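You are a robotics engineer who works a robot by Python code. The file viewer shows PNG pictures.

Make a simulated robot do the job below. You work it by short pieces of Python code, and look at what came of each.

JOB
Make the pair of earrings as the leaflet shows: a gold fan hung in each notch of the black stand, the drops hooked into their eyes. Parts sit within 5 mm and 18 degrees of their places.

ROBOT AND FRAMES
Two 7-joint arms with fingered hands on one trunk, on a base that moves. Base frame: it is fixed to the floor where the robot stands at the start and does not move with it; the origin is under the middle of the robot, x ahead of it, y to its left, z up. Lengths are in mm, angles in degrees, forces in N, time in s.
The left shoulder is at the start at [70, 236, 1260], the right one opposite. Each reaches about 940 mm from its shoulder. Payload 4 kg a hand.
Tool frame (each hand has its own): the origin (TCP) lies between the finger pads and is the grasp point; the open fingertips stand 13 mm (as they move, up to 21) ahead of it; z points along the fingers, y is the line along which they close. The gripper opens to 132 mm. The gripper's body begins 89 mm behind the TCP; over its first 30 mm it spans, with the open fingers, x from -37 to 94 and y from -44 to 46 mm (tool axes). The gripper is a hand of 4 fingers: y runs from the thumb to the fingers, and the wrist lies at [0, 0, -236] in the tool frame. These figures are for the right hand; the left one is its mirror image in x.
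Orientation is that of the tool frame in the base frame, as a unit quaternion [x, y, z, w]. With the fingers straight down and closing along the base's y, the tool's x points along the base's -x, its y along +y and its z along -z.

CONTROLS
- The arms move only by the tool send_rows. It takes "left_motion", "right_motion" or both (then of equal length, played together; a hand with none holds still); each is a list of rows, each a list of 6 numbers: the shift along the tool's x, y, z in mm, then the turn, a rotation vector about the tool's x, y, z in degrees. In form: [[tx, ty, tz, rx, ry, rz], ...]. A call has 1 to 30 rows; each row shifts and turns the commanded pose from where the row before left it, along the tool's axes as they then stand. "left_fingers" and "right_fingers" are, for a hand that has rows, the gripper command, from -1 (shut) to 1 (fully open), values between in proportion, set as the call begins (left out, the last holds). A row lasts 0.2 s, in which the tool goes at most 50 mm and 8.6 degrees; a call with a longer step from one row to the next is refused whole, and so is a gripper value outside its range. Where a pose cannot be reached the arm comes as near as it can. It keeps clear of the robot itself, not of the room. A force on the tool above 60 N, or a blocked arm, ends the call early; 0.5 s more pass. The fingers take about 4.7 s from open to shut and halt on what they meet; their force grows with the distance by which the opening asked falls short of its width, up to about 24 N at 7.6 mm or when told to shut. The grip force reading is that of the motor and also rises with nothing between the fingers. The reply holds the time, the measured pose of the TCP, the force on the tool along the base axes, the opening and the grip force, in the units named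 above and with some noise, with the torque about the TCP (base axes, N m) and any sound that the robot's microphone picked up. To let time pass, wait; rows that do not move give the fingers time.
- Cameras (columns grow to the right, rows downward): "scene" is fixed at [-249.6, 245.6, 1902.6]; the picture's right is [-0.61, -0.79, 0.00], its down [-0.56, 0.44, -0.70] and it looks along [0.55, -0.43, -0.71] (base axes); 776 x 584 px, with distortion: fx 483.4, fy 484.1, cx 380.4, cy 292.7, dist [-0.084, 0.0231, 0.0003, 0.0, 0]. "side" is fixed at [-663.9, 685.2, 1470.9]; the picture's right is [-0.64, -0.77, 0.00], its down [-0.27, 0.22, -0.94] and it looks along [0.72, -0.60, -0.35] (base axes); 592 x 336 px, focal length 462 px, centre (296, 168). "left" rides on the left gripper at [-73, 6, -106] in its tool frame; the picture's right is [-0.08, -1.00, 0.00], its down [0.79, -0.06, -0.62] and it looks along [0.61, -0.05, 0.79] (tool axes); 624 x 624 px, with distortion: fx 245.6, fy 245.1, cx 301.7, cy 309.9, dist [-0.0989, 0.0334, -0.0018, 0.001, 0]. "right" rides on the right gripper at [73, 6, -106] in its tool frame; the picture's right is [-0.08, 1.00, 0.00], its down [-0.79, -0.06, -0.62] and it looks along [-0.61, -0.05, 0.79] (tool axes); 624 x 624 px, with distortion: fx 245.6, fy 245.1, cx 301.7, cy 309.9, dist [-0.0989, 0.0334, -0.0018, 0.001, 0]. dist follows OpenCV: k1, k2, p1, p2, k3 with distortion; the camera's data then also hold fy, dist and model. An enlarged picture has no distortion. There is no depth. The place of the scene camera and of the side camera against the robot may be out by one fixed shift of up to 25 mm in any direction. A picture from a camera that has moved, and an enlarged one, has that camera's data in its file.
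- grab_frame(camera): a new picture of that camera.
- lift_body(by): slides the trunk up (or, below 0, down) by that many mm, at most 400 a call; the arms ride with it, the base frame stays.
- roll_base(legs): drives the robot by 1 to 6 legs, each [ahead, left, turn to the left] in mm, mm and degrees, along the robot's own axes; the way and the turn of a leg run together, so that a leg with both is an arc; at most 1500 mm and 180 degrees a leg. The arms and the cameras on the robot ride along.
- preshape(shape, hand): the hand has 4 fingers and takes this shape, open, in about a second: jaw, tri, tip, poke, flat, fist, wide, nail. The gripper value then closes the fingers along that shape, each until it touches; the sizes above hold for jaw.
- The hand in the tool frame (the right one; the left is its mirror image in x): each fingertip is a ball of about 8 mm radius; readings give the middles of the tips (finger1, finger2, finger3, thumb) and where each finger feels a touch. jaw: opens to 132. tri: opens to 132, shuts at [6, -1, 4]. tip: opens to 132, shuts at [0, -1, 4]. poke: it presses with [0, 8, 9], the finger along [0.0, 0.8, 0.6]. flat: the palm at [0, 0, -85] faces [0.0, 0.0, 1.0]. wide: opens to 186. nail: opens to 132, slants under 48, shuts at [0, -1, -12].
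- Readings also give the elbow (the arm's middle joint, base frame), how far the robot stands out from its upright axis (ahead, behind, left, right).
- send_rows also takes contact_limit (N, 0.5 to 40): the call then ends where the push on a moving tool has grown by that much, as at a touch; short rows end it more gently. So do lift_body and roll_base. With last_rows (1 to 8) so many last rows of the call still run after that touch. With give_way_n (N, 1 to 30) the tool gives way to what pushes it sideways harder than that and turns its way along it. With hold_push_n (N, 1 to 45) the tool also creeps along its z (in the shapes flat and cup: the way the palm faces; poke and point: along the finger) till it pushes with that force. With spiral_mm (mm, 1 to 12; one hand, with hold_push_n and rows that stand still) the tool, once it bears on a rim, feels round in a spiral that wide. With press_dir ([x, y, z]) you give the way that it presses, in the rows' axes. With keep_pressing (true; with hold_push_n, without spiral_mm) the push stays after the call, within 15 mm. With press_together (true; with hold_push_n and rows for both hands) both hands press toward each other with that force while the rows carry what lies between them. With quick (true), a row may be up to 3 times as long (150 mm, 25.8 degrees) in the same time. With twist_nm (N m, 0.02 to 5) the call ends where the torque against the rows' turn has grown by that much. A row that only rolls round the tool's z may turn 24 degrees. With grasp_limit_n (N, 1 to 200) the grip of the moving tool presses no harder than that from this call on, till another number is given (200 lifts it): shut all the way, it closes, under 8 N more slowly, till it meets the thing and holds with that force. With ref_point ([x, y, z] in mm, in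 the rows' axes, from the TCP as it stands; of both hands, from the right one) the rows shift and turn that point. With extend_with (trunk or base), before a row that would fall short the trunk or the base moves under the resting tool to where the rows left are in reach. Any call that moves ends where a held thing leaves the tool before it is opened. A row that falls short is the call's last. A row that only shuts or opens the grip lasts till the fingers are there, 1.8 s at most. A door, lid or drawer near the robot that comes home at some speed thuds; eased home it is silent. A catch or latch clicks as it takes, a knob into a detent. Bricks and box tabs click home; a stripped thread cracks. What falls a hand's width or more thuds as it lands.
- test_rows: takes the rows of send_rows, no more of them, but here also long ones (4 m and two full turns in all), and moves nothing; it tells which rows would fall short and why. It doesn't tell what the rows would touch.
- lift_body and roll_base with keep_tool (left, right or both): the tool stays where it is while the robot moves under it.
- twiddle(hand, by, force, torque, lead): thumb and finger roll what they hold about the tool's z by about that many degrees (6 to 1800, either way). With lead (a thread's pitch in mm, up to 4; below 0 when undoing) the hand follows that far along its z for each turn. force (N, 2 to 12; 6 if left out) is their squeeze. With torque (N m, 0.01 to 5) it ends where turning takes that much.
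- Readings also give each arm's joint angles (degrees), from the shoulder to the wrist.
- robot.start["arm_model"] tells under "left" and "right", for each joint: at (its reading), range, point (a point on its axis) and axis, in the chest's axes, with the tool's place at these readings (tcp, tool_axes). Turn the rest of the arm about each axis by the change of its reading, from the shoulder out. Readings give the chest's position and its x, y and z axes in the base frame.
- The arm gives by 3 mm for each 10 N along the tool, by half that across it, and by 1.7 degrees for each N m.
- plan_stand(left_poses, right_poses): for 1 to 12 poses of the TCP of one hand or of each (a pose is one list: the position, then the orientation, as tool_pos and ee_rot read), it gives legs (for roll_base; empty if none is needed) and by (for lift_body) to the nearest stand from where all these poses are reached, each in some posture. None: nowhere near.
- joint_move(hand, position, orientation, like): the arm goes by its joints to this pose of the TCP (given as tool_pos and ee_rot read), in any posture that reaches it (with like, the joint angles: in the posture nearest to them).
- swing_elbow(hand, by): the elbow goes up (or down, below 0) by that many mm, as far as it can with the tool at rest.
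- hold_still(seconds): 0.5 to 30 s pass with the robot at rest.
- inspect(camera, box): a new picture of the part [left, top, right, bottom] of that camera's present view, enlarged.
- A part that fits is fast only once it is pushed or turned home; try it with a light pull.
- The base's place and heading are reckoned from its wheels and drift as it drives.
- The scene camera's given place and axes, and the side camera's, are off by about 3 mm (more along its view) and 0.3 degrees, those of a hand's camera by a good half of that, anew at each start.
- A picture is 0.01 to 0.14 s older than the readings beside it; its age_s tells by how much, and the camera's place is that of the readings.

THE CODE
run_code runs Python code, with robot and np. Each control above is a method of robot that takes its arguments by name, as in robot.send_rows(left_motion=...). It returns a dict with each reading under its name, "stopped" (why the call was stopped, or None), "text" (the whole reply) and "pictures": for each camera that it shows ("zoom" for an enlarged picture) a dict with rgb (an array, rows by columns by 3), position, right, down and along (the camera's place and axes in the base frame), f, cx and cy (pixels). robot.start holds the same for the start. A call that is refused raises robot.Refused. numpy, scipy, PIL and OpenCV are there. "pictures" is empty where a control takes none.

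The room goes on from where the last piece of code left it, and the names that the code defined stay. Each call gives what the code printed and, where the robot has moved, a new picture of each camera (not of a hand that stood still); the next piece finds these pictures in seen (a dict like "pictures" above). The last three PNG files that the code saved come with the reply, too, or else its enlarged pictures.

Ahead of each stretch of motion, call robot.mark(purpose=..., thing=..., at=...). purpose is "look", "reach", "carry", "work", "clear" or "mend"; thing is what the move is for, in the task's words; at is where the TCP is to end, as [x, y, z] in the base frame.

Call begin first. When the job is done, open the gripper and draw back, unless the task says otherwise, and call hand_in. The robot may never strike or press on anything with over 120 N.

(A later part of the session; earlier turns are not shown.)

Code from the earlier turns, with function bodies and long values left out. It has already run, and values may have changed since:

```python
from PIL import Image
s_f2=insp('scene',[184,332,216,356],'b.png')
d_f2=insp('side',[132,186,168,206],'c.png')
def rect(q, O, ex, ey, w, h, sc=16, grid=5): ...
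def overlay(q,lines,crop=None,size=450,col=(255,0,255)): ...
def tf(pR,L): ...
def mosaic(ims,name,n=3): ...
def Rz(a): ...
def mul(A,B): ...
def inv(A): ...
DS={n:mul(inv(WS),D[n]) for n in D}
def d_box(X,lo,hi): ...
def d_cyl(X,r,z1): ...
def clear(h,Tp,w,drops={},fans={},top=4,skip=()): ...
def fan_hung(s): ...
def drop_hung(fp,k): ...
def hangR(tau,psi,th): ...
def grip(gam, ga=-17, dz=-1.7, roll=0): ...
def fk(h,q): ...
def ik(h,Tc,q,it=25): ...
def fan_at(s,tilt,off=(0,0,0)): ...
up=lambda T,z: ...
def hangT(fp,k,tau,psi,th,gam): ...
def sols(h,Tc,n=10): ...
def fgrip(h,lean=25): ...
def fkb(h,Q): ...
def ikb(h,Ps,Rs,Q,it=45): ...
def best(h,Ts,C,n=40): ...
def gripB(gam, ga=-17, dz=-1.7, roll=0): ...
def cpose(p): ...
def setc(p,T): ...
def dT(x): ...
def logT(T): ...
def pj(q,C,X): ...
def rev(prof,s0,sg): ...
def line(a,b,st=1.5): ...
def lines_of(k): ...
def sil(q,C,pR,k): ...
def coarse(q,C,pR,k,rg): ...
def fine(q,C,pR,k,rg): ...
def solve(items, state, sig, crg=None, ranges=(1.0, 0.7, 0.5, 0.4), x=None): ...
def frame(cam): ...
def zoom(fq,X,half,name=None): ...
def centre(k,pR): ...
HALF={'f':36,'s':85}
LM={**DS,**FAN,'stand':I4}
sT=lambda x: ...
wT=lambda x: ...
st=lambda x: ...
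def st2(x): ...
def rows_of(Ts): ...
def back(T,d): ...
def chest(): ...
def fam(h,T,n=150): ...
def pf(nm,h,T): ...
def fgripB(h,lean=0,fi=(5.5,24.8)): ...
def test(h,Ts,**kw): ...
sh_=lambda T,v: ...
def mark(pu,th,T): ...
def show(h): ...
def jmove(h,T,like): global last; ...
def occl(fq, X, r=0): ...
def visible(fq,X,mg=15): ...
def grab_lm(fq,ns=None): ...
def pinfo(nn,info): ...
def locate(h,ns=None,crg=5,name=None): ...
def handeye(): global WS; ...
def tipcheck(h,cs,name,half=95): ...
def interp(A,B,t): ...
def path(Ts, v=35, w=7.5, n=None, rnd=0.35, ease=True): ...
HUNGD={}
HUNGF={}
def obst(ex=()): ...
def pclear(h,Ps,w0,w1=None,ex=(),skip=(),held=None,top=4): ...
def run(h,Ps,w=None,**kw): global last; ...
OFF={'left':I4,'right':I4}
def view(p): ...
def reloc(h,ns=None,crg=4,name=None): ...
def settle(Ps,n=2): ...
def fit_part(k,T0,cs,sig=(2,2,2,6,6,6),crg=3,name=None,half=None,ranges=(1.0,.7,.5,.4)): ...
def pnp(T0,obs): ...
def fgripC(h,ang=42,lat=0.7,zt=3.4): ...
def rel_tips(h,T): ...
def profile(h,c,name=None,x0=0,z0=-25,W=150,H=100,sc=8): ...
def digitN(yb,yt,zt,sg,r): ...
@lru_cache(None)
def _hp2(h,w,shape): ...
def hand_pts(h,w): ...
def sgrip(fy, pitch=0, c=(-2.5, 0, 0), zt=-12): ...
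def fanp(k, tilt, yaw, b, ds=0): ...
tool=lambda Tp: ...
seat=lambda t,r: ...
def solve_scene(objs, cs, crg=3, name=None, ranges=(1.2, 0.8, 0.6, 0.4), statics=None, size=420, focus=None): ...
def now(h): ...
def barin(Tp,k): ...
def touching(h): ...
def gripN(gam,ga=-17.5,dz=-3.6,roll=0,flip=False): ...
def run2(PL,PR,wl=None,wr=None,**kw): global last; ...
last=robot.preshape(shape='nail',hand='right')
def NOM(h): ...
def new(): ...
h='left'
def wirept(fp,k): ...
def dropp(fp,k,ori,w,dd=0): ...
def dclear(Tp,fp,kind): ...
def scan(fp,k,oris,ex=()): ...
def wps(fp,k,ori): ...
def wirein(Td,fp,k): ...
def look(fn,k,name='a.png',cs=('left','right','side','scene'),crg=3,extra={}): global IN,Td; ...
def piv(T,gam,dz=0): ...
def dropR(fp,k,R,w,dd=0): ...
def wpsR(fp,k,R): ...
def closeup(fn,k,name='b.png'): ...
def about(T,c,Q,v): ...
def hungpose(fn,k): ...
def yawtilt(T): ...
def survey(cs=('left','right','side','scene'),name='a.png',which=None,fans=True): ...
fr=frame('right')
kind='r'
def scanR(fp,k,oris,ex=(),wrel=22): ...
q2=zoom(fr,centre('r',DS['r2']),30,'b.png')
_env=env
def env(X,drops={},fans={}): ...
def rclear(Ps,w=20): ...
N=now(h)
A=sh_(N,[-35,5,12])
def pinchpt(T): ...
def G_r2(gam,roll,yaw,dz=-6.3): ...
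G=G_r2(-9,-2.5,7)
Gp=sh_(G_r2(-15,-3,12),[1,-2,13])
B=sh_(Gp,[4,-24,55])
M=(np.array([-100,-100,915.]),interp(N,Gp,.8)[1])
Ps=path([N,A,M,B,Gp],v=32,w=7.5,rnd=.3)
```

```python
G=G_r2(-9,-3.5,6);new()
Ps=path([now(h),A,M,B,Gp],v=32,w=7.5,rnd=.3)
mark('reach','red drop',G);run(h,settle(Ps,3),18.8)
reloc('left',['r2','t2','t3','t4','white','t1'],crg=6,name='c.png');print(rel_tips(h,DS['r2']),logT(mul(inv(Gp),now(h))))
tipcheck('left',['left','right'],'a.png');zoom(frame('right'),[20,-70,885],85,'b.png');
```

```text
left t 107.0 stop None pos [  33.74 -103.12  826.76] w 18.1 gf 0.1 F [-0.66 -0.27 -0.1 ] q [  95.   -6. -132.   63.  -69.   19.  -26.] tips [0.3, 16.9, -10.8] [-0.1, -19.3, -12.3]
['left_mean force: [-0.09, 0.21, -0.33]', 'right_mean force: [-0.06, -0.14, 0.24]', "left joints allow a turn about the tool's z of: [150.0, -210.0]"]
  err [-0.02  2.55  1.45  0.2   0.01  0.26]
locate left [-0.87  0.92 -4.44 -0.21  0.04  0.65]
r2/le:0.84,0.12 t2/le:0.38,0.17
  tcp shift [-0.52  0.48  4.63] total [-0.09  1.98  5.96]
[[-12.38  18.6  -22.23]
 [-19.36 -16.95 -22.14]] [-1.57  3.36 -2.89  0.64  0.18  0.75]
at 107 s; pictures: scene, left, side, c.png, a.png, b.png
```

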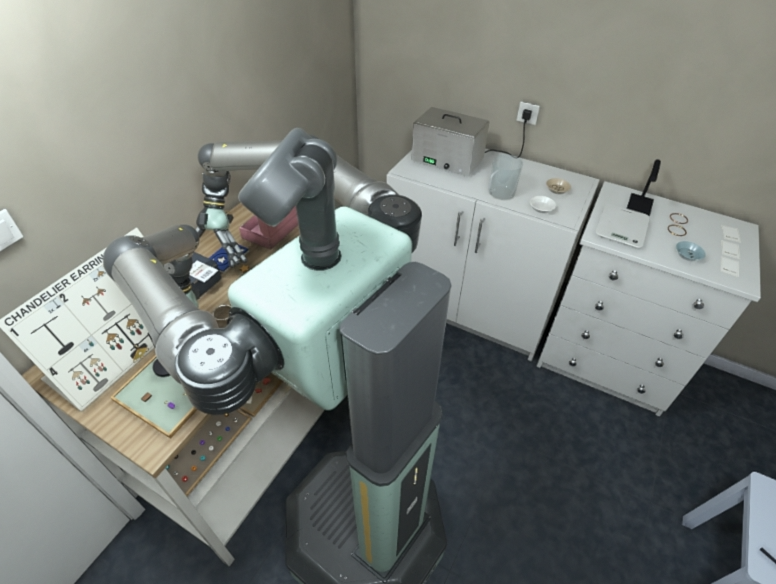

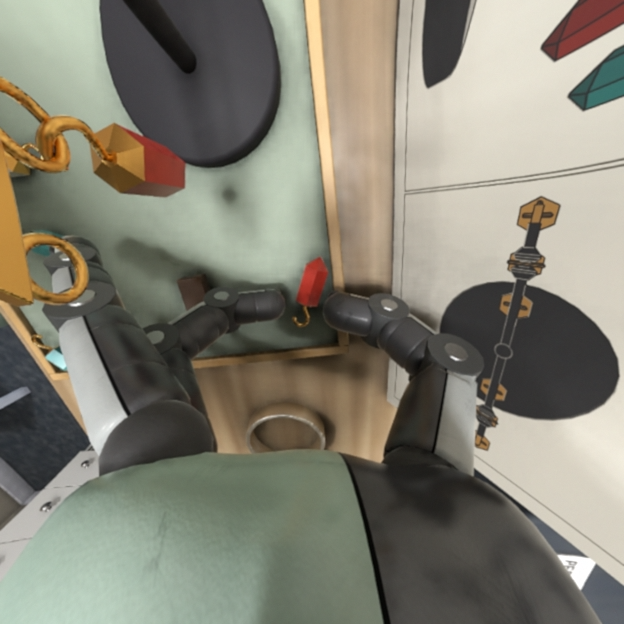

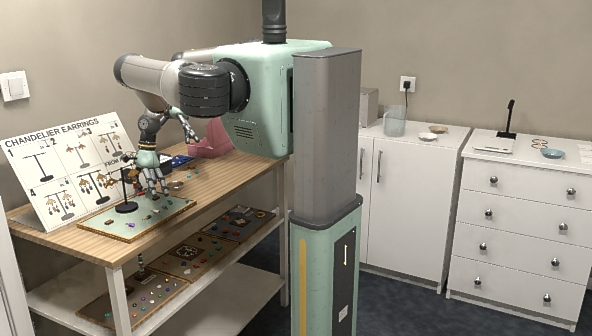

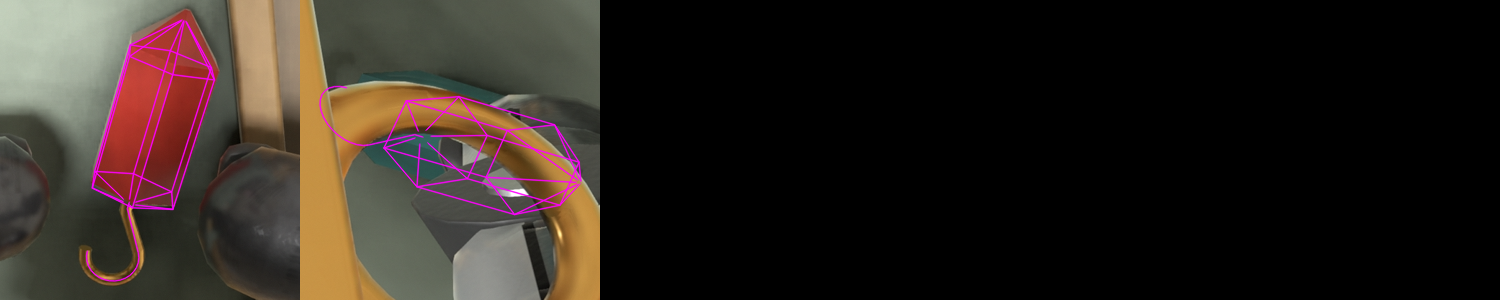

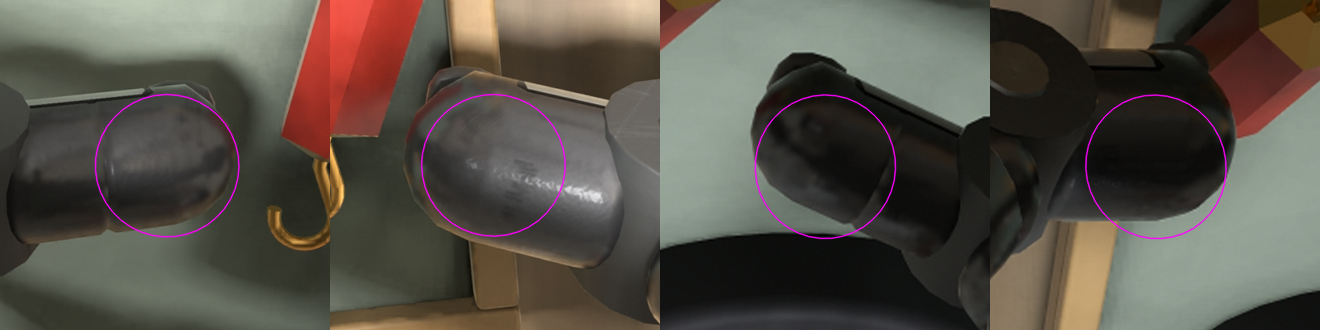

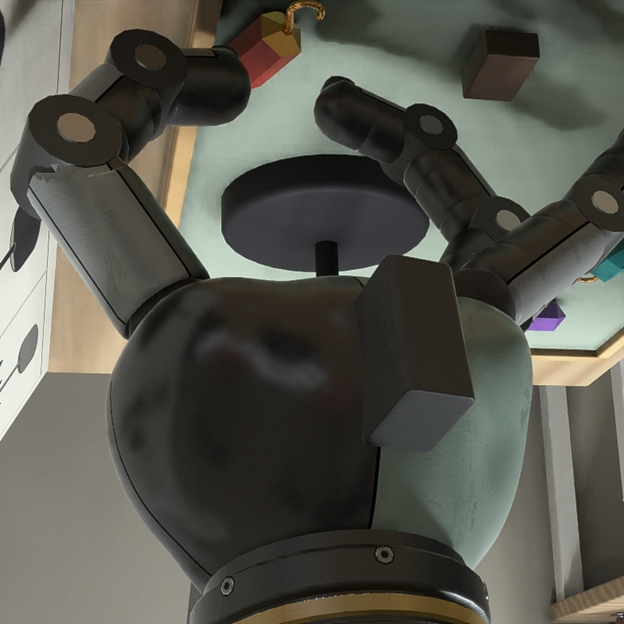

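```python
def reloc2(h,ns,extra={},crg=4,name=None,d0=(0.3,0.6,2.0)):
    new();OFF[h]=(np.array(d0,float),np.eye(3));fq=frame(h);its,nn=grab_lm(fq,ns);Os={**LM,**extra}
    for n,T in extra.items():
        if visible(fq,centre(n[0],T)): its.append((zoom(fq,centre(n[0],T),HALF.get(n[0],24)),n[0]));nn.append(n)
    if visible(fq,np.array([0,0,845.])): its.append((zoom(fq,[0,0,860],35),'s'));nn.append('stand')
    C0=cpose(fq);st=lambda x:[(mul(C0,dT(x)),Os[n]) for n in nn]
    x,info,_=solve(its,st,[1.5,1.5,1.5,.15,.15,.15],crg,ranges=(1.5,1,.7,.5,.4));pinfo(nn,info)
    OFF[h]=mul(mul(mul(C0,dT(x)),inv(C0)),OFF[h]);print('reloc',x)
    if name: mosaic([overlay(setc(q,C),[tf(pR,L) for L in lines_of(k)],size=300) for (q,k),(C,pR) in zip(its,st(x)) if k!='s'],name,4)
reloc2('left',['r2','t4'],name='c.png');print(rel_tips(h,DS['r2']),logT(mul(inv(Gp),now(h))))
tipcheck('left',['right','side'],'a.png')
T1=fit_part('r',HUNGD['r1'],['side','left'],crg=2,name='b.png');print(yawtilt(T1))
```

```text
r2/le:0.99,0.05 stand/le:0.05,0.03
reloc [-1.42  0.92 -0.22  0.03  0.07 -0.2 ]
[[-10.24  18.03 -18.88]
 [-17.65 -17.44 -18.51]] [ 1.22  3.18 -0.06  0.04 -0.01  0.19]
fit r [ 0.34  0.28 -1.38  0.35  1.17 -1.4 ]
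r/si:0.87,0.03 r/le:0.98,0.06
('tilt', np.float64(1.1), 'yaw', np.float64(41.4))
at 107 s; pictures: c.png, a.png, b.png
```

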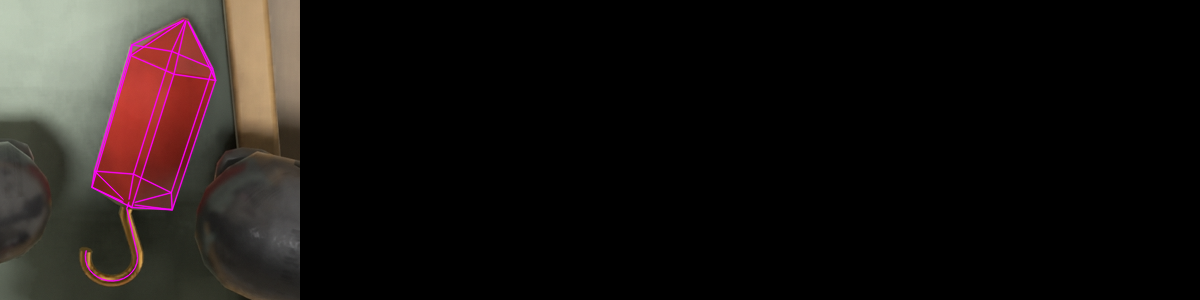

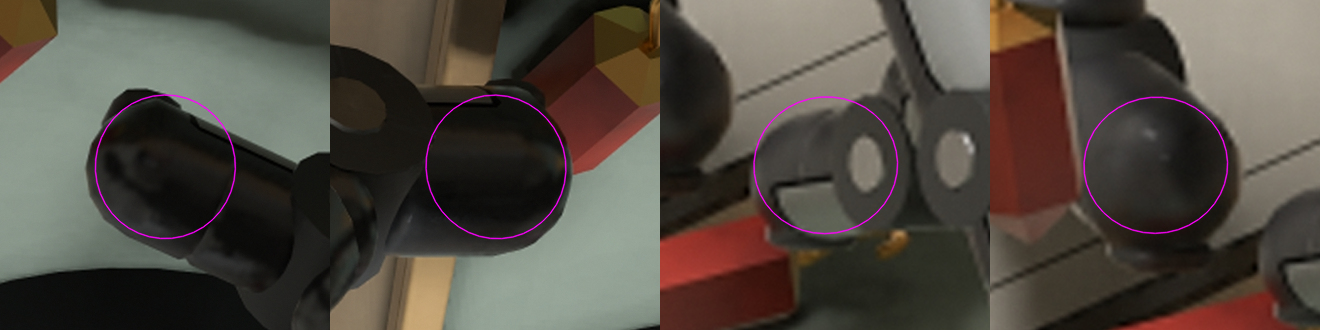

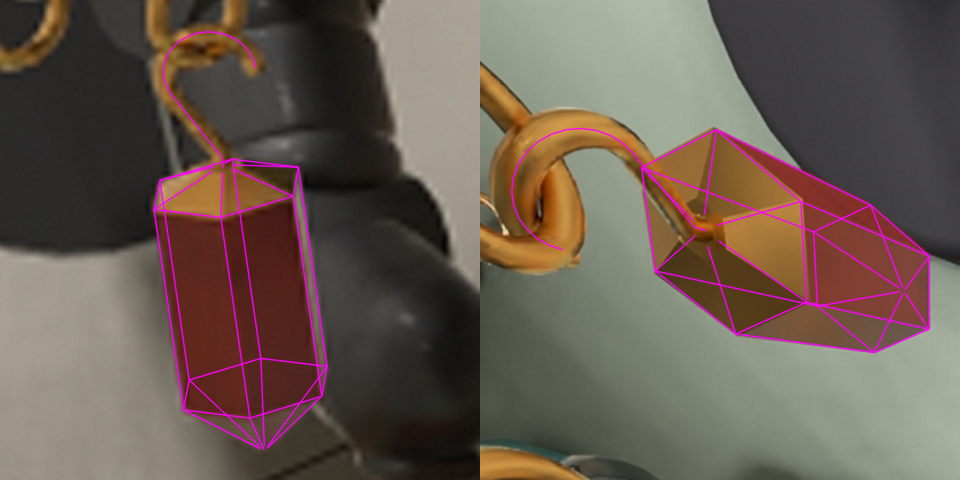

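```python
G=G_r2(-9,-3.5,6,dz=-5.8);new()
run(h,settle(path([now(h),sh_(G,[0,0,5]),G],v=4,w=3),1),contact_limit=3.5)
reloc2('left',['r2'],d0=now(h)[0]-mul(inv(OFF[h]),now(h))[0]);rt=rel_tips(h,DS['r2']);print(rt)
tipcheck('left',['right','side'],'a.png');zoom(frame('right'),centre('r',DS['r2']),30,'b.png');
```

```text
left t 108.8 stop stopped in row 7 (left hand): the force on the tool changed by as much as was asked; the commanded pose now lies on the row's line, as far along as the tool got pos [  34.22 -103.38  817.66] w 18.4 gf 0.1 F [ 0.18 -0.08  0.3 ] q [  93.    0. -126.   65.  -67.   15.  -34.] tips [0.3, 16.9, -10.8] [-0.3, -18.7, -14.0]
['left_touch: [-, -, -, [6.3, -18.7, -2.8]]', "left joints allow a turn about the tool's z of: [150.0, -210.0]", "stopped in row 7 (left hand): the force on the tool changed by as much as was asked; the commanded pose now lies on the row's line, as far along as the tool got"]
  err [-0.07  0.93 -3.36 -0.01 -0.04 -0.37]
r2/le:0.98,0.03 stand/le:0.07,0.03
reloc [ 1.43 -0.75  0.93  0.01  0.03 -0.01]
[[-14.97  16.55  -7.72]
 [-18.9  -18.96  -8.84]]
at 109 s; pictures: scene, left, side, a.png, b.png
```

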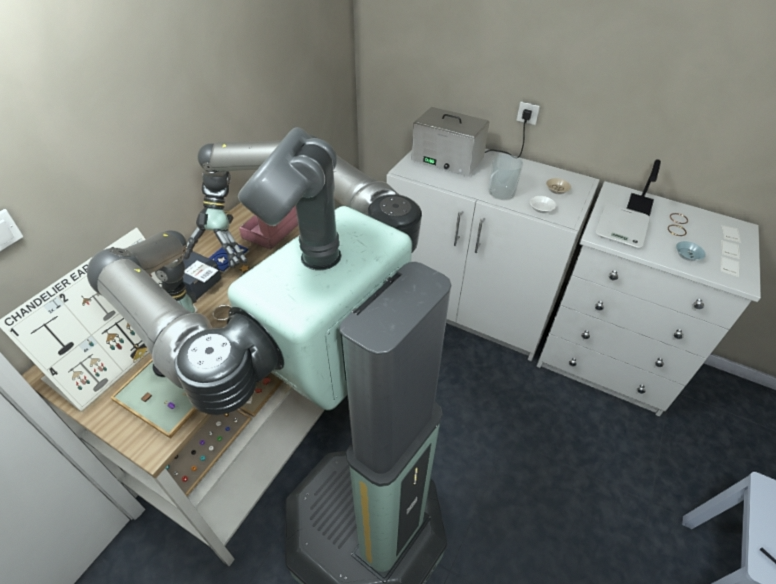

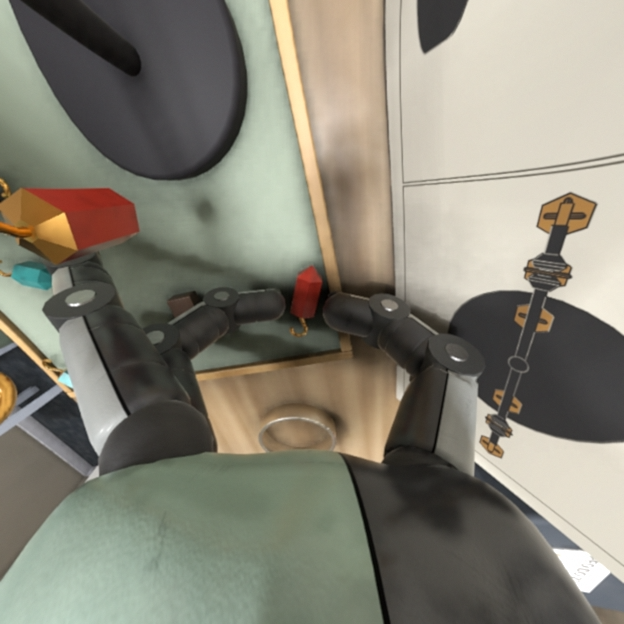

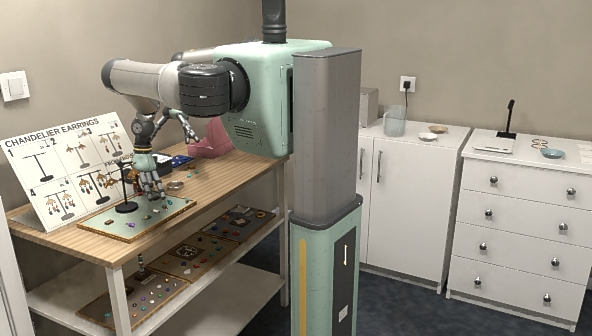

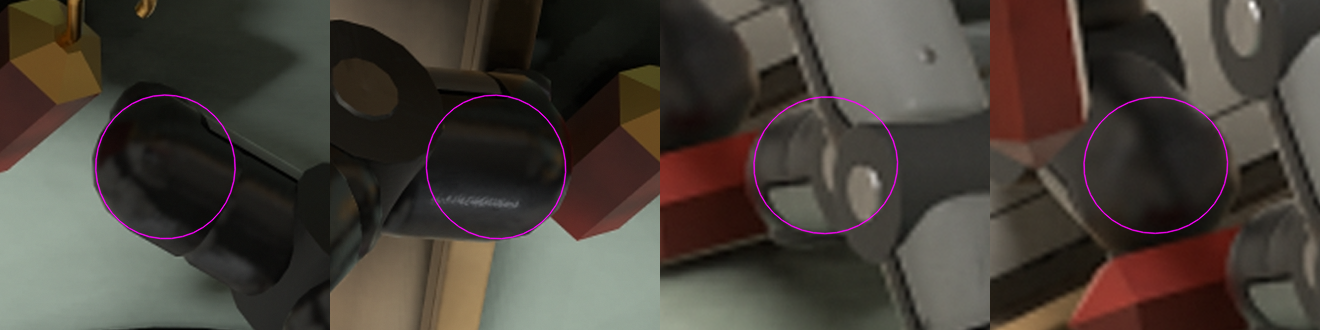

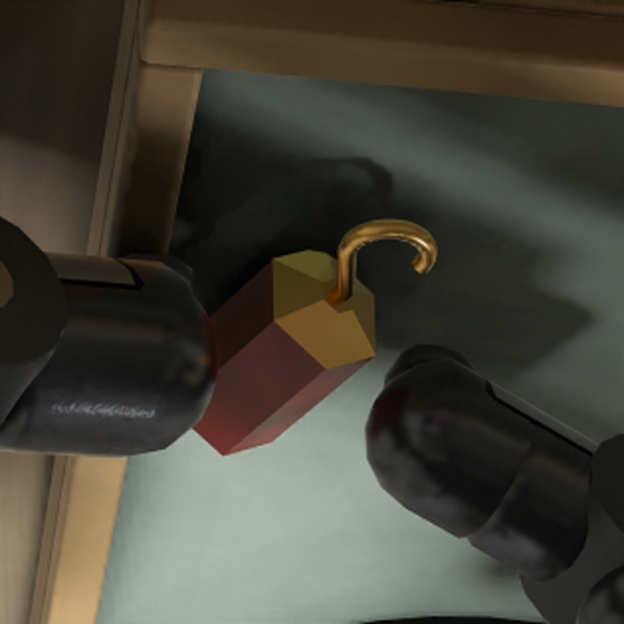

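```python
new();N=now(h);B=sh_(mul(N,dT([0,0.9,0,0,0,0])),[0,0,-2.3])
run(h,[N,interp(N,B,.4),B,B],14)
def rl(ns,**kw): reloc2('left',ns,d0=now(h)[0]-mul(inv(OFF[h]),now(h))[0],**kw)
rl(['r2']);rt=rel_tips(h,DS['r2']);print(rt)
if rt[:,2].mean()>-7.4:
    run(h,settle([now(h)],5),0,grasp_limit_n=3)
    Td=fit_part('r',DS['r2'],['left','right'],crg=2.5,name='a.png',ranges=(2,1.5,1,.7,.5));print(rel_tips(h,Td),logT(mul(inv(Td),now(h))),last['left_fingertips'])
```

```text
left t 110.1 stop None pos [  36.43 -103.41  815.78] w 14.8 gf 0.1 F [ 1.43 -0.49  4.4 ] q [  93.    1. -126.   65.  -67.   14.  -33.] tips [0.5, 14.7, -10.9] [0.7, -17.0, -13.0]
['left_touch: [-, -, -, [5.6, -18.4, -3.9]]', "left joints allow a turn about the tool's z of: [150.0, -210.0]"]
  err [-0.57 -1.52 -1.64  0.13 -0.03  0.05]
r2/le:0.98,0.03 stand/le:0.07,0.05
reloc [-1.27 -0.65 -0.23  0.03 -0.01 -0.08]
[[-15.86  15.1   -6.94]
 [-18.74 -16.54  -7.12]]
left t 112.0 stop None pos [  33.41 -101.17  813.34] w 7.7 gf 2.9 F [-0.3 -0.2  3. ] q [  93.    0. -126.   65.  -67.   14.  -34.] tips [0.0, 10.7, -10.7] [0.2, -14.4, -13.8]
['left_mean force: [0.38, 0.0, 3.13]', 'left_touch: [-, [-2.0, 5.0, -5.0], [23.9, 93.6, 1.5], [-1.5, -11.9, -5.3]]', 'right_mean force: [0.16, -0.04, -0.06]', "left joints allow a turn about the tool's z of: [150.0, -210.0]"]
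  err [-0.18  2.09  2.53 -0.29  0.03  0.09]
fit r [-1.57 -0.77  2.17 -1.53  1.31  1.12]
r/le:0.48,0.04 r/ri:0.53,0.14
[[-15.17  14.39  -6.11]
 [-17.63 -10.7   -8.25]] [-18.37   4.38   4.78  -2.64 -10.08  -7.1 ] [[-22.9, 92.0, -4.5], [0.0, 10.7, -10.7], [23.0, 92.9, -5.3], [0.2, -14.4, -13.8]]
at 112 s; pictures: scene, left, side, a.png
```

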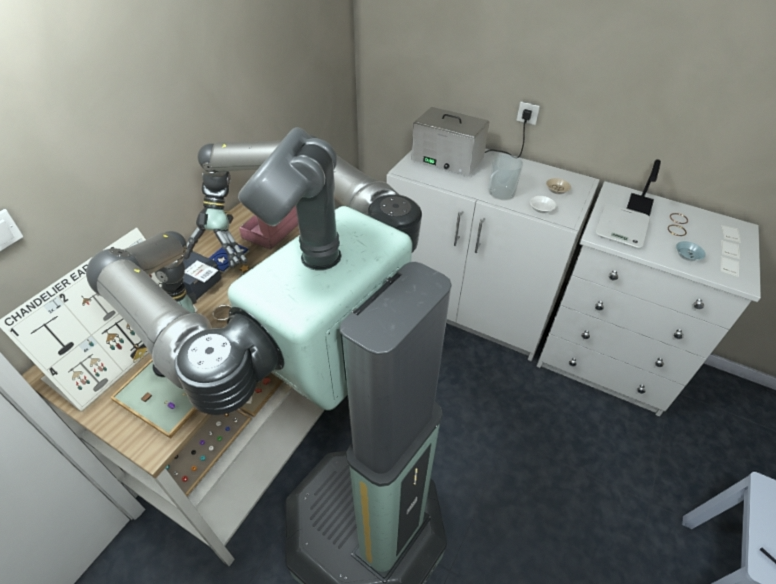

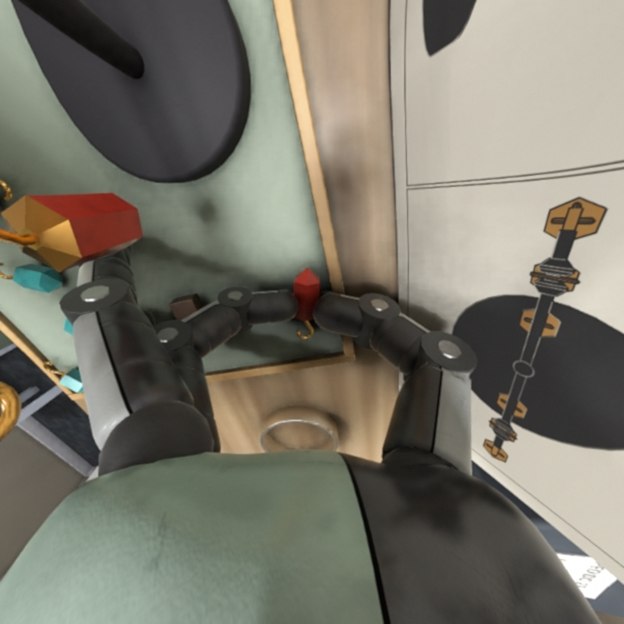

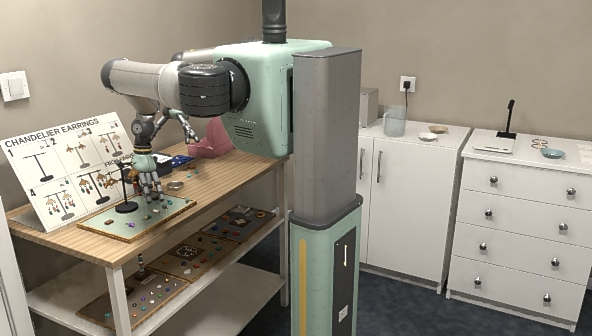

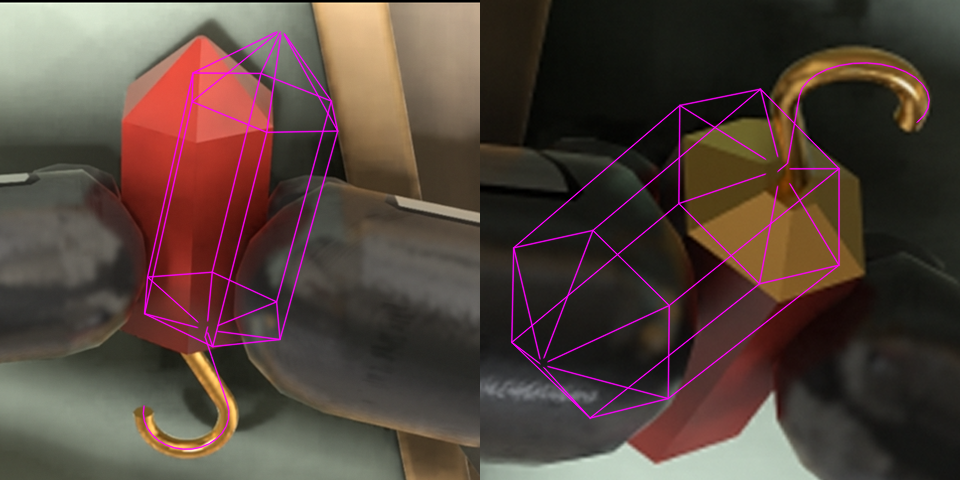

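```python
new();LM.pop('r2');kind='r';rl(['t2','t3','t4'],extra={'r1':HUNGD['r1']})
SEAT=inv(gripN(0,ga=-16.5,dz=-6.5));SEAT=(SEAT[0]+[0,-1,0],SEAT[1])
Td=fit_part('r',mul(now(h),SEAT),['left','right'],sig=(3,3,3,10,10,10),crg=2.5,name='a.png',ranges=(2,2,1.5,1,.7,.5));IN=mul(inv(now(h)),Td);print(rel_tips(h,Td),logT(inv(IN)))
fn,k='fL','B';R=hangR(33,0,17);Wp=wpsR(HUNGF[fn],k,R);Tpre=sh_(Wp[1],[0,10,0]);N=now(h);E=tool(Tpre)
Gp2=sh_(Gp,[0,0,3]);B=sh_(Gp,[2,-26,55]);M1=(np.array([-105,-95,915.]),interp(Gp,E,.2)[1]);M2=(np.array([-95,105,915.]),interp(Gp,E,.85)[1]);M3=sh_(E,[0,55,8])
Ps=path([N,Gp2,B,M1,M2,M3,E],v=32,w=7.5,rnd=.33);c=pclear(h,Ps[1:],8,held=(kind,IN),top=8);t=test(h,Ps[1::2]+[E]);print(len(Ps),c,t)
```

```text
t2/le:0.79,0.03 r1/le:0.72,0.11 stand/le:0.07,0.11
reloc [ 1.15  1.26 -0.82  0.02  0.12 -0.1 ]
fit r [ 1.68  0.25 -0.82  2.84  6.73 -2.64]
r/le:0.84,0.04 r/ri:0.73,0.07
[[-18.13  11.42  -5.44]
 [-16.49 -13.76  -7.19]] [-18.94   1.24   5.73  -2.84  -6.73   2.64]
22 [(0.5, 'spare', 'floor', 0), (4.2, 'part', 'floor', 0), (5.5, 'part', 'fL', 20), (6.0, 'thumb', 'rim', 0), (6.4, 'spare', 'fR', 0), (6.8, 'part', 'rim', 0), (7.1, 'palm', 'fR', 0), (7.8, 'spare', 't3', 0)] every row is in reach
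at 112 s; pictures: scene, side, a.png
```

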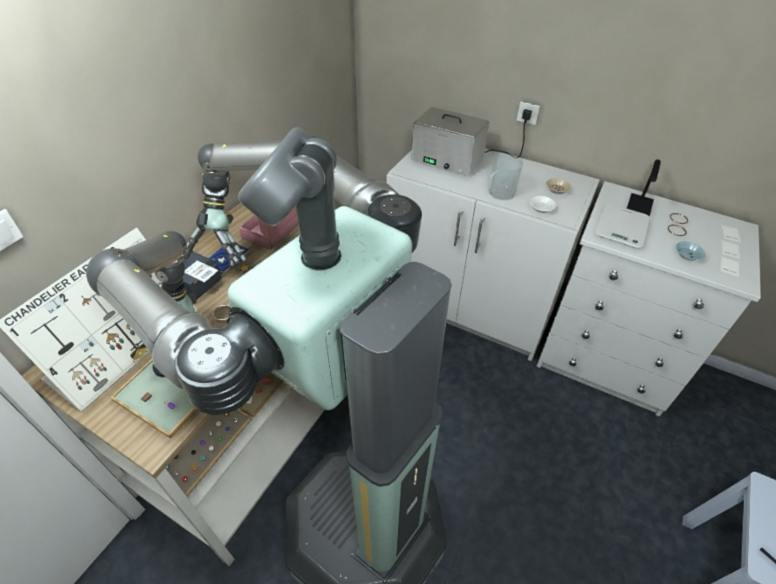

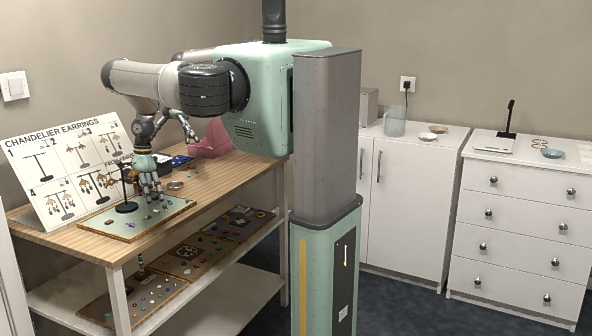

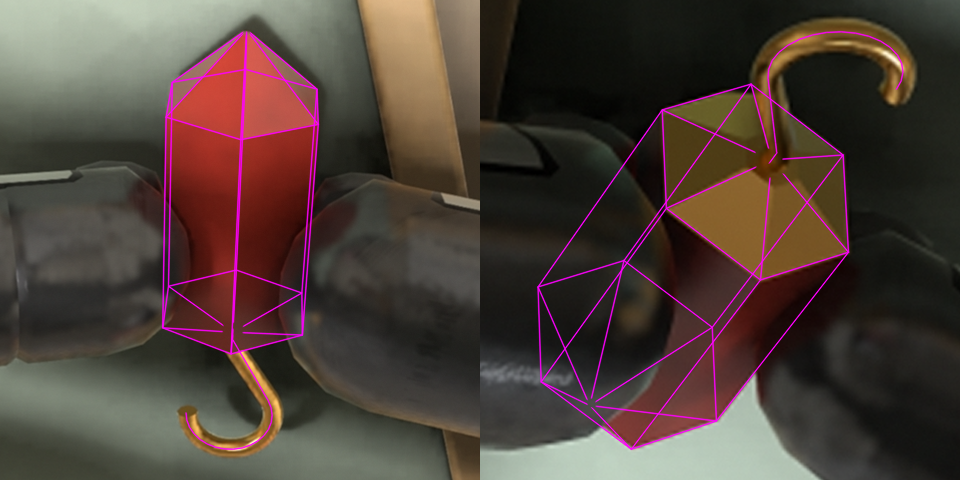

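```python
IN=mul(SEAT,dT([0.8,0,0,0,2,0]));new();N=now(h);E=tool(sh_(Wp[1],[0,14,-2]))
M1=(np.array([-105,-95,915.]),interp(Gp,E,.2)[1]);M2=(np.array([-95,105,915.]),interp(Gp,E,.85)[1]);M3=sh_(E,[0,55,6])
Ps=path([N,Gp2,B,M1,M2,M3,E],v=27,w=7,rnd=.33);Ps=[N,interp(N,Ps[1],.4)]+Ps[1:];c=pclear(h,Ps[2:],8,held=(kind,IN),top=5);print(len(Ps),c)
mark('carry','red drop',tool(Wp[-1]))
if run(h,settle(Ps,3)):
    new();OFF[h]=(np.array([0.8,1,2.2]),np.eye(3))
    IN=mul(inv(now(h)),fit_part(kind,mul(now(h),IN),['left'],sig=(2,1.5,1,8,8,4),crg=2.5,ranges=(2,2,1.5,1,.7,.5)))
    look(fn,k,crg=4);closeup(fn,k);print(logT(inv(IN)))
```

```text
26 [(0.1, 'spare', 'floor', 0), (2.5, 'part', 'floor', 0), (5.6, 'thumb', 'rim', 0), (5.9, 'part', 'rim', 0), (6.3, 'spare', 'fR', 0)]
left t 118.7 stop None pos [ -2.76  58.73 879.2 ] w 7.5 gf 3.0 F [-0.68  0.18 -0.1 ] q [  64.   65. -101.   84.  -10.   55.  -11.] tips [0.0, 10.7, -10.7] [0.2, -14.4, -13.8]
['left_mean force: [0.02, -0.21, -0.04]', 'left_touch: [-, [-2.3, 5.2, -6.8], -, [-1.7, -7.4, -5.7]]', 'right_mean force: [-0.1, 0.01, 0.09]', "left joints allow a turn about the tool's z of: [190.0, -220.0]"]
  err [ 2.32 -1.79  0.13 -0.05  0.34 -0.07]
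fit r [ 0.7   0.07 -0.58  1.58  1.01 -1.63]
r/le:0.81,0.03
t1/le:0.96,0.03 t2/le:0.43,0.05 t3/le:0.80,0.03 t4/le:0.91,0.05 white/le:0.90,0.18 stand/le:0.38,0.06 stand/le:0.21,0.05 stand/le:0.16,0.08 t1/ri:0.78,0.08 t2/ri:0.91,0.05 t3/ri:0.98,0.05 t4/ri:0.79,0.04 purple/ri:0.93,0.07 white/ri:0.96,0.18 stand/ri:0.47,0.09 stand/ri:0.49,0.09 stand/ri:0.16,0.13 stand/si:0.76,0.05 stand/si:0.70,0.05 stand/si:0.13,0.07 stand/sc:0.74,0.05 stand/sc:0.68,0.05 stand/sc:0.54,0.03 held/le:0.79,0.03 fL/le:0.86,0.05 held/ri:0.78,0.03 fL/ri:0.82,0.06 fL/si:0.46,0.05 fL/sc:0.94,0.05
  left [-1.69 -0.96 -0.93 -0.1  -0.15  0.1 ] total [0.44 0.23 1.79]
  right [-0.08 -0.37 -0.68 -0.01 -0.05 -0.03] total [0.2  1.05 1.35]
  held [-1.9   1.13  0.78  0.28 -0.26  0.24]
  fL [ 0.08  0.05  0.11 -0.04 -0.14  0.13]
in-hand change [-0.29  0.06 -0.32  0.22 -0.42  0.12]
('wire a,h', array([10.46, 15.91]), 'bottom a,h,d', array([ 7.8 , 14.42, 11.4 ]), 'tip in ring', array([-12.98,  14.72,  -3.54]), 'clear', 13.2)
[-17.97   1.36   5.81  -1.77  -2.59   1.55]
at 119 s; pictures: scene, left, side, a.png, b.png
```

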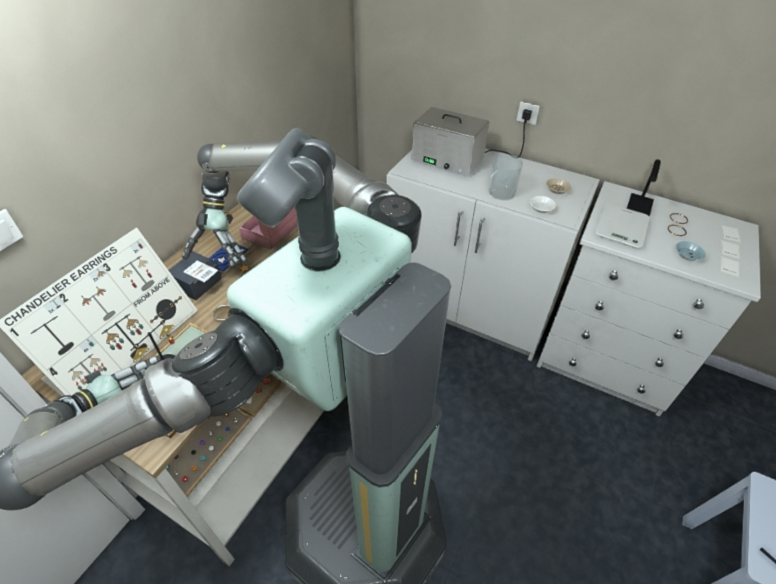

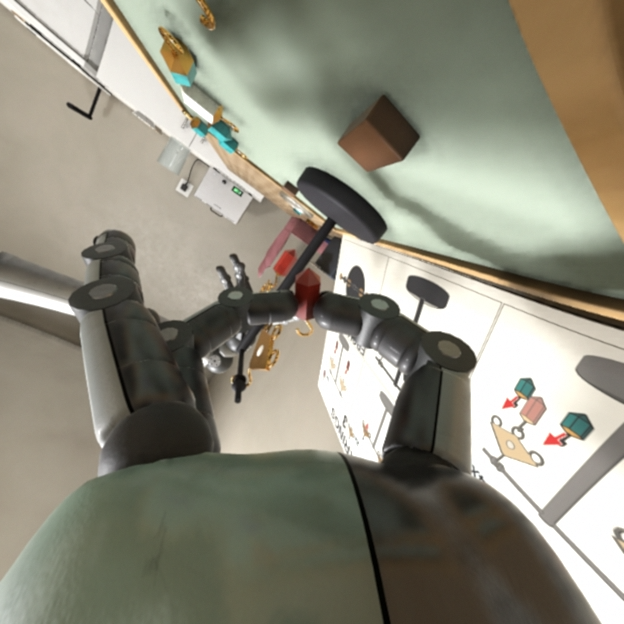

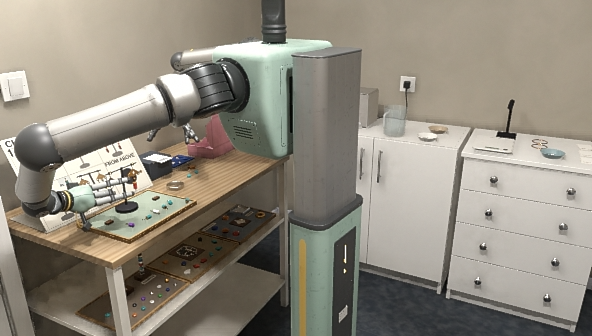

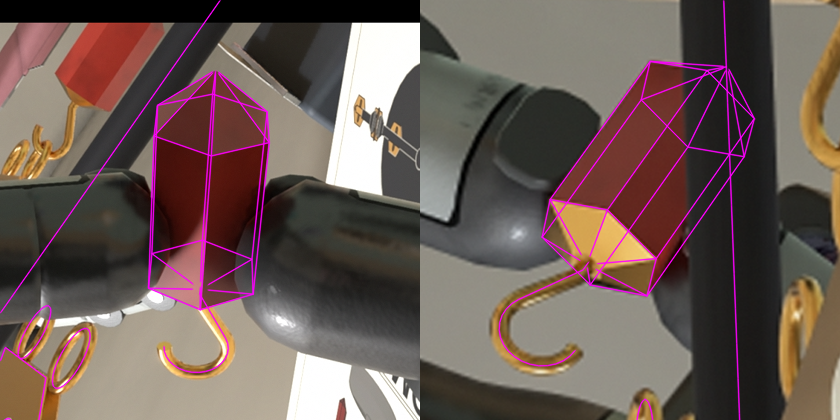

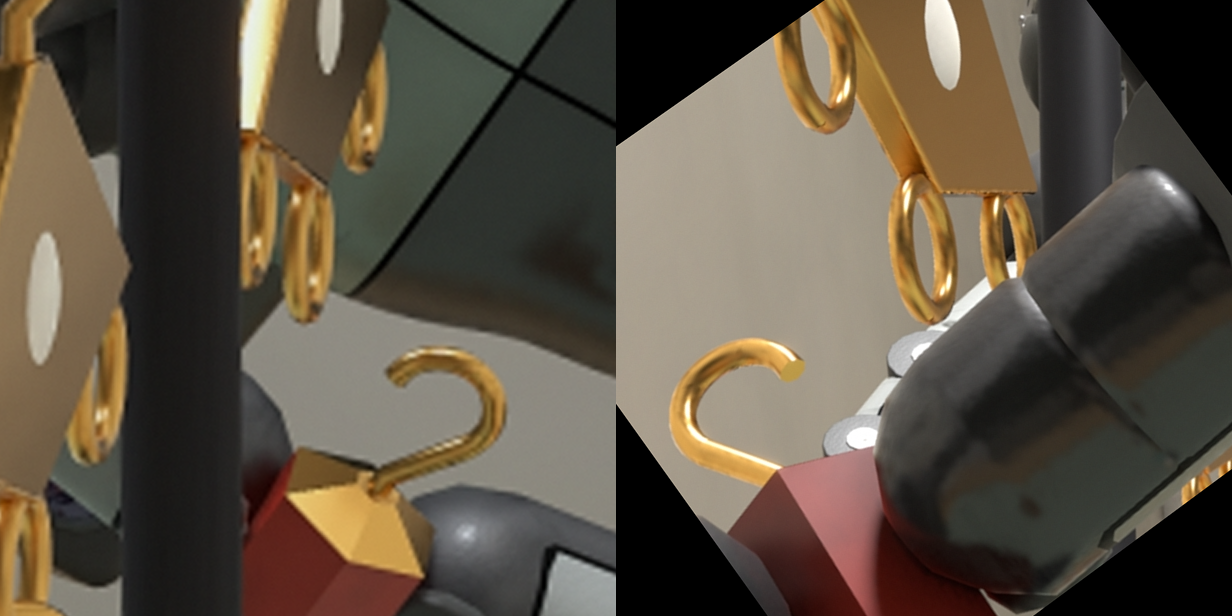

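```python
new();R=Td[1];Tm1=dropR(HUNGF[fn],k,R,(-4.8,4.0))
Ps=path([now(h),tool(sh_(Tm1,[0.8,1,-8])),tool(Tm1)],v=4.5,rnd=.4);print(len(Ps),[dclear(mul(T,IN),HUNGF[fn],kind) for T in Ps])
run(h,settle(Ps,2));w=look(fn,k,cs=('left','right','scene'),name=None)
if np.linalg.norm(w[1]-[-4.8,4])<2.6 and w[-1]>0.5:
    R=Td[1];Wp=wpsR(HUNGF[fn],k,R)
    Ps=path([now(h),tool(Wp[3]),tool(dropR(HUNGF[fn],k,hangR(22,-1,15),(0.6,0)))],v=2.2,w=2.2);print(len(Ps),[dclear(mul(T,IN),HUNGF[fn],kind) for T in Ps],pclear(h,Ps[-1:],34))
    run(h,settle(Ps,1));w=look(fn,k,cs=('left','right','scene'));closeup(fn,k);print(yawtilt(Td))
```

```text
8 [13.2, 11.6, 8.5, 5.7, 3.2, 1.4, 2.2, 3.1]
left t 120.5 stop None pos [ -6.68  43.58 890.27] w 7.5 gf 3.0 F [-0.24  0.21 -0.7 ] q [  67.   65. -104.   87.   -8.   52.   -8.] tips [0.0, 10.7, -10.7] [0.2, -14.4, -13.8]
['left_mean force: [0.06, -0.13, 0.31]', 'left_touch: [-, [-2.1, 4.7, -5.9], -, [-1.2, -6.0, -6.2]]', 'right_mean force: [-0.05, -0.23, -0.43]', "left joints allow a turn about the tool's z of: [190.0, -220.0]"]
  err [-0.79  1.68  0.87 -0.11 -0.04  0.05]
t2/le:0.79,0.1 t3/le:0.79,0.07 t4/le:0.94,0.07 white/le:0.86,0.14 stand/le:0.47,0.06 stand/le:0.31,0.06 stand/le:0.19,0.07 t1/ri:0.79,0.08 t2/ri:0.91,0.05 t3/ri:0.98,0.05 t4/ri:0.79,0.05 purple/ri:0.95,0.06 white/ri:0.98,0.18 stand/ri:0.56,0.08 stand/ri:0.61,0.08 stand/ri:0.16,0.08 stand/sc:0.67,0.05 stand/sc:0.68,0.05 stand/sc:0.46,0.03 held/le:0.76,0.03 fL/le:0.82,0.06 held/ri:0.81,0.03 fL/ri:0.80,0.08 fL/sc:0.64,0.06
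  left [ 0.63  0.72  0.16 -0.09 -0.05  0.13] total [0.25 0.06 2.36]
  right [ 0.08 -0.11  0.12  0.   -0.01 -0.01] total [0.21 0.93 1.47]
  held [ 0.18 -0.48 -0.77  0.07  0.24  0.1 ]
  fL [-0.02 -0.03 -0.09 -0.11 -0.   -0.17]
in-hand change [-0.02  0.05 -0.09  0.01  0.09  0.09]
('wire a,h', array([-4.08,  2.69]), 'bottom a,h,d', array([-3.95,  2.87,  1.35]), 'tip in ring', array([-0.46,  0.22, -1.24]), 'clear', 2.6)
10 [2.6, 2.3, 2.0, 1.8, 1.7, 1.7, 1.9, 2.0, 1.8, 1.7] [(19.4, 'thumb', 'fL', 0), (20.2, 'cam', 'rim', 0), (22.0, 'finger', 'fL', 0), (22.9, 'cam', 'floor', 0)]
left t 122.6 stop None pos [ -7.36  45.59 887.05] w 7.5 gf 2.7 F [-0.25 -0.33  0.  ] q [  68.   63. -107.   84.   -7.   57.  -21.] tips [0.0, 10.7, -10.7] [0.2, -14.4, -13.8]
['left_touch: [-, [-1.8, 5.1, -5.3], -, [-1.6, -7.1, -6.0]]', "left joints allow a turn about the tool's z of: [180.0, -230.0]"]
  err [ 0.87 -0.17 -0.68  0.08 -0.29  0.01]
t1/le:0.96,0.03 t2/le:0.47,0.05 t3/le:0.82,0.06 t4/le:0.82,0.05 white/le:0.96,0.16 stand/le:0.42,0.08 stand/le:0.27,0.11 stand/le:0.15,0.12 t1/ri:0.78,0.08 t2/ri:0.91,0.05 t3/ri:0.98,0.05 t4/ri:0.78,0.03 purple/ri:0.93,0.06 white/ri:0.98,0.18 stand/ri:0.51,0.08 stand/ri:0.52,0.08 stand/ri:0.16,0.11 stand/sc:0.71,0.05 stand/sc:0.68,0.05 stand/sc:0.52,0.03 held/le:0.77,0.03 fL/le:0.89,0.07 held/ri:0.72,0.06 fL/ri:0.82,0.08 held/sc:0.51,0.07 fL/sc:0.93,0.06
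  left [-0.05 -0.21 -1.11  0.17  0.09 -0.03] total [-0.6  -0.37  2.58]
  right [-0.04  0.03 -0.12  0.   -0.01  0.01] total [0.22 0.97 1.45]
  held [-0.64 -0.28  0.71 -0.43  0.12 -0.06]
  fL [0.03 0.02 0.09 0.06 0.02 0.15]
in-hand change [ 0.19  0.02  0.22 -0.44  0.29  0.03]
('wire a,h', array([0.31, 0.55]), 'bottom a,h,d', array([0.45, 0.61, 1.07]), 'tip in ring', array([-3.5 ,  0.83,  3.31]), 'clear', 1.6)
('tilt', np.float64(26.5), 'yaw', np.float64(1.6))
at 123 s; pictures: scene, left, side, a.png, b.png
```

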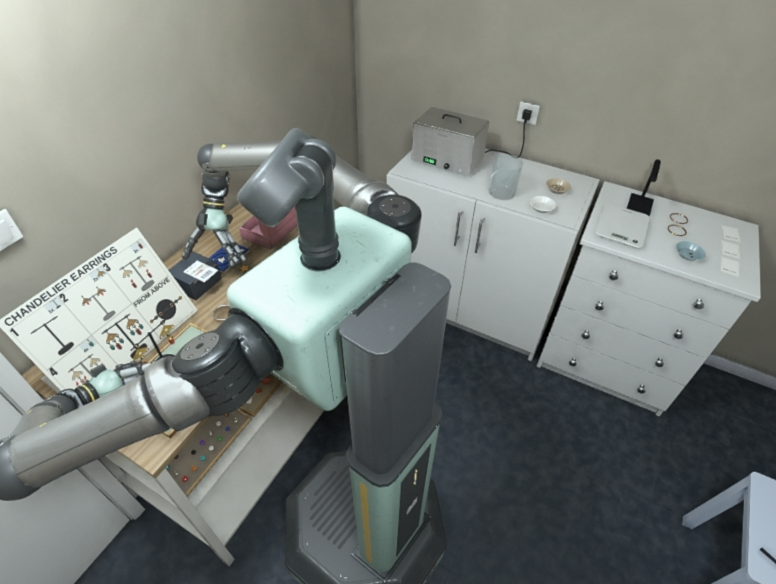

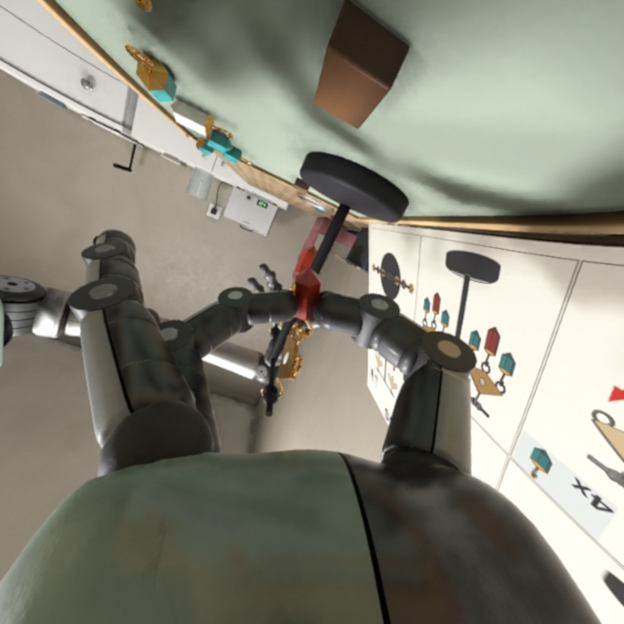

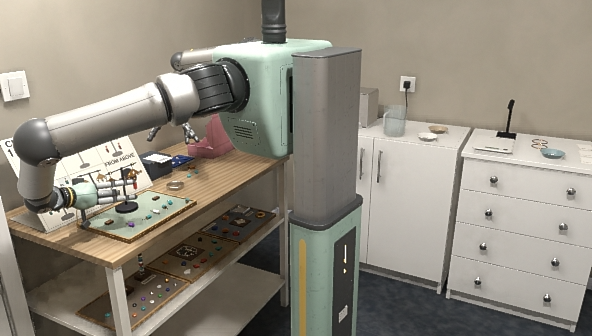

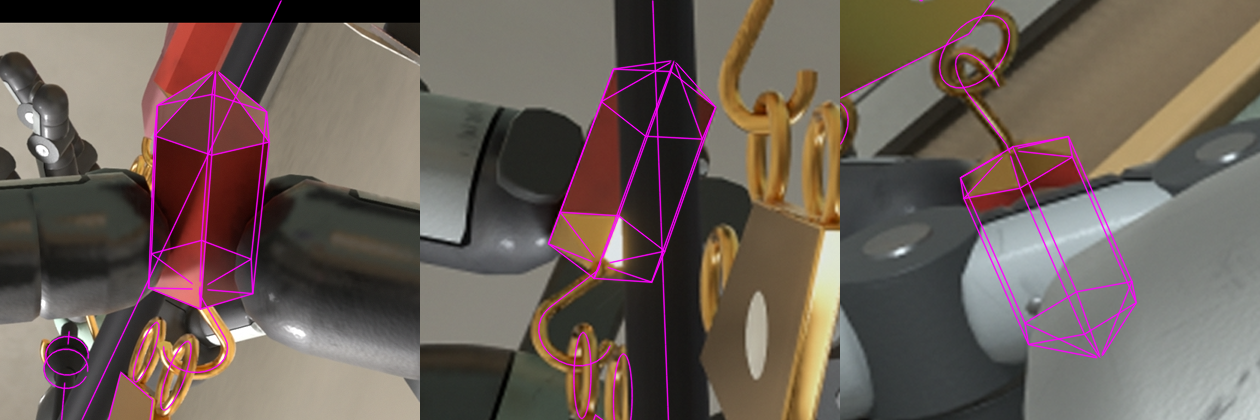

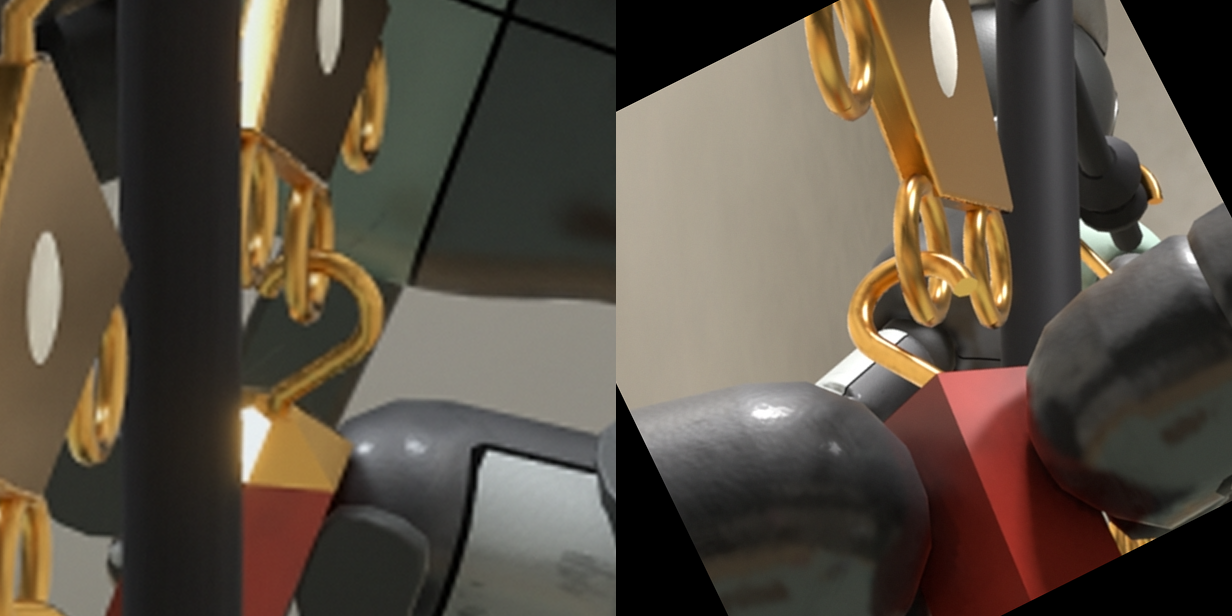

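```python
import inspect as _i
new()
print(fn,k,kind,h)
print(IN); print(Td)
print(now(h))
```

```text
fL B r left
(array([17.83, -1.58, -6.53]), array([[ 1.  ,  0.03,  0.05],
       [-0.02,  1.  , -0.02],
       [-0.05,  0.02,  1.  ]]))
(array([  0.65,  46.37, 903.32]), array([[ 0.37, -0.93, -0.02],
       [-0.25, -0.08, -0.97],
       [ 0.89,  0.36, -0.26]]))
(array([ -7.41,  45.43, 886.08]), array([[ 0.35, -0.94, -0.06],
       [-0.3 , -0.05, -0.95],
       [ 0.89,  0.35, -0.3 ]]))
at 123 s; pictures: none, as the robot has not moved
```

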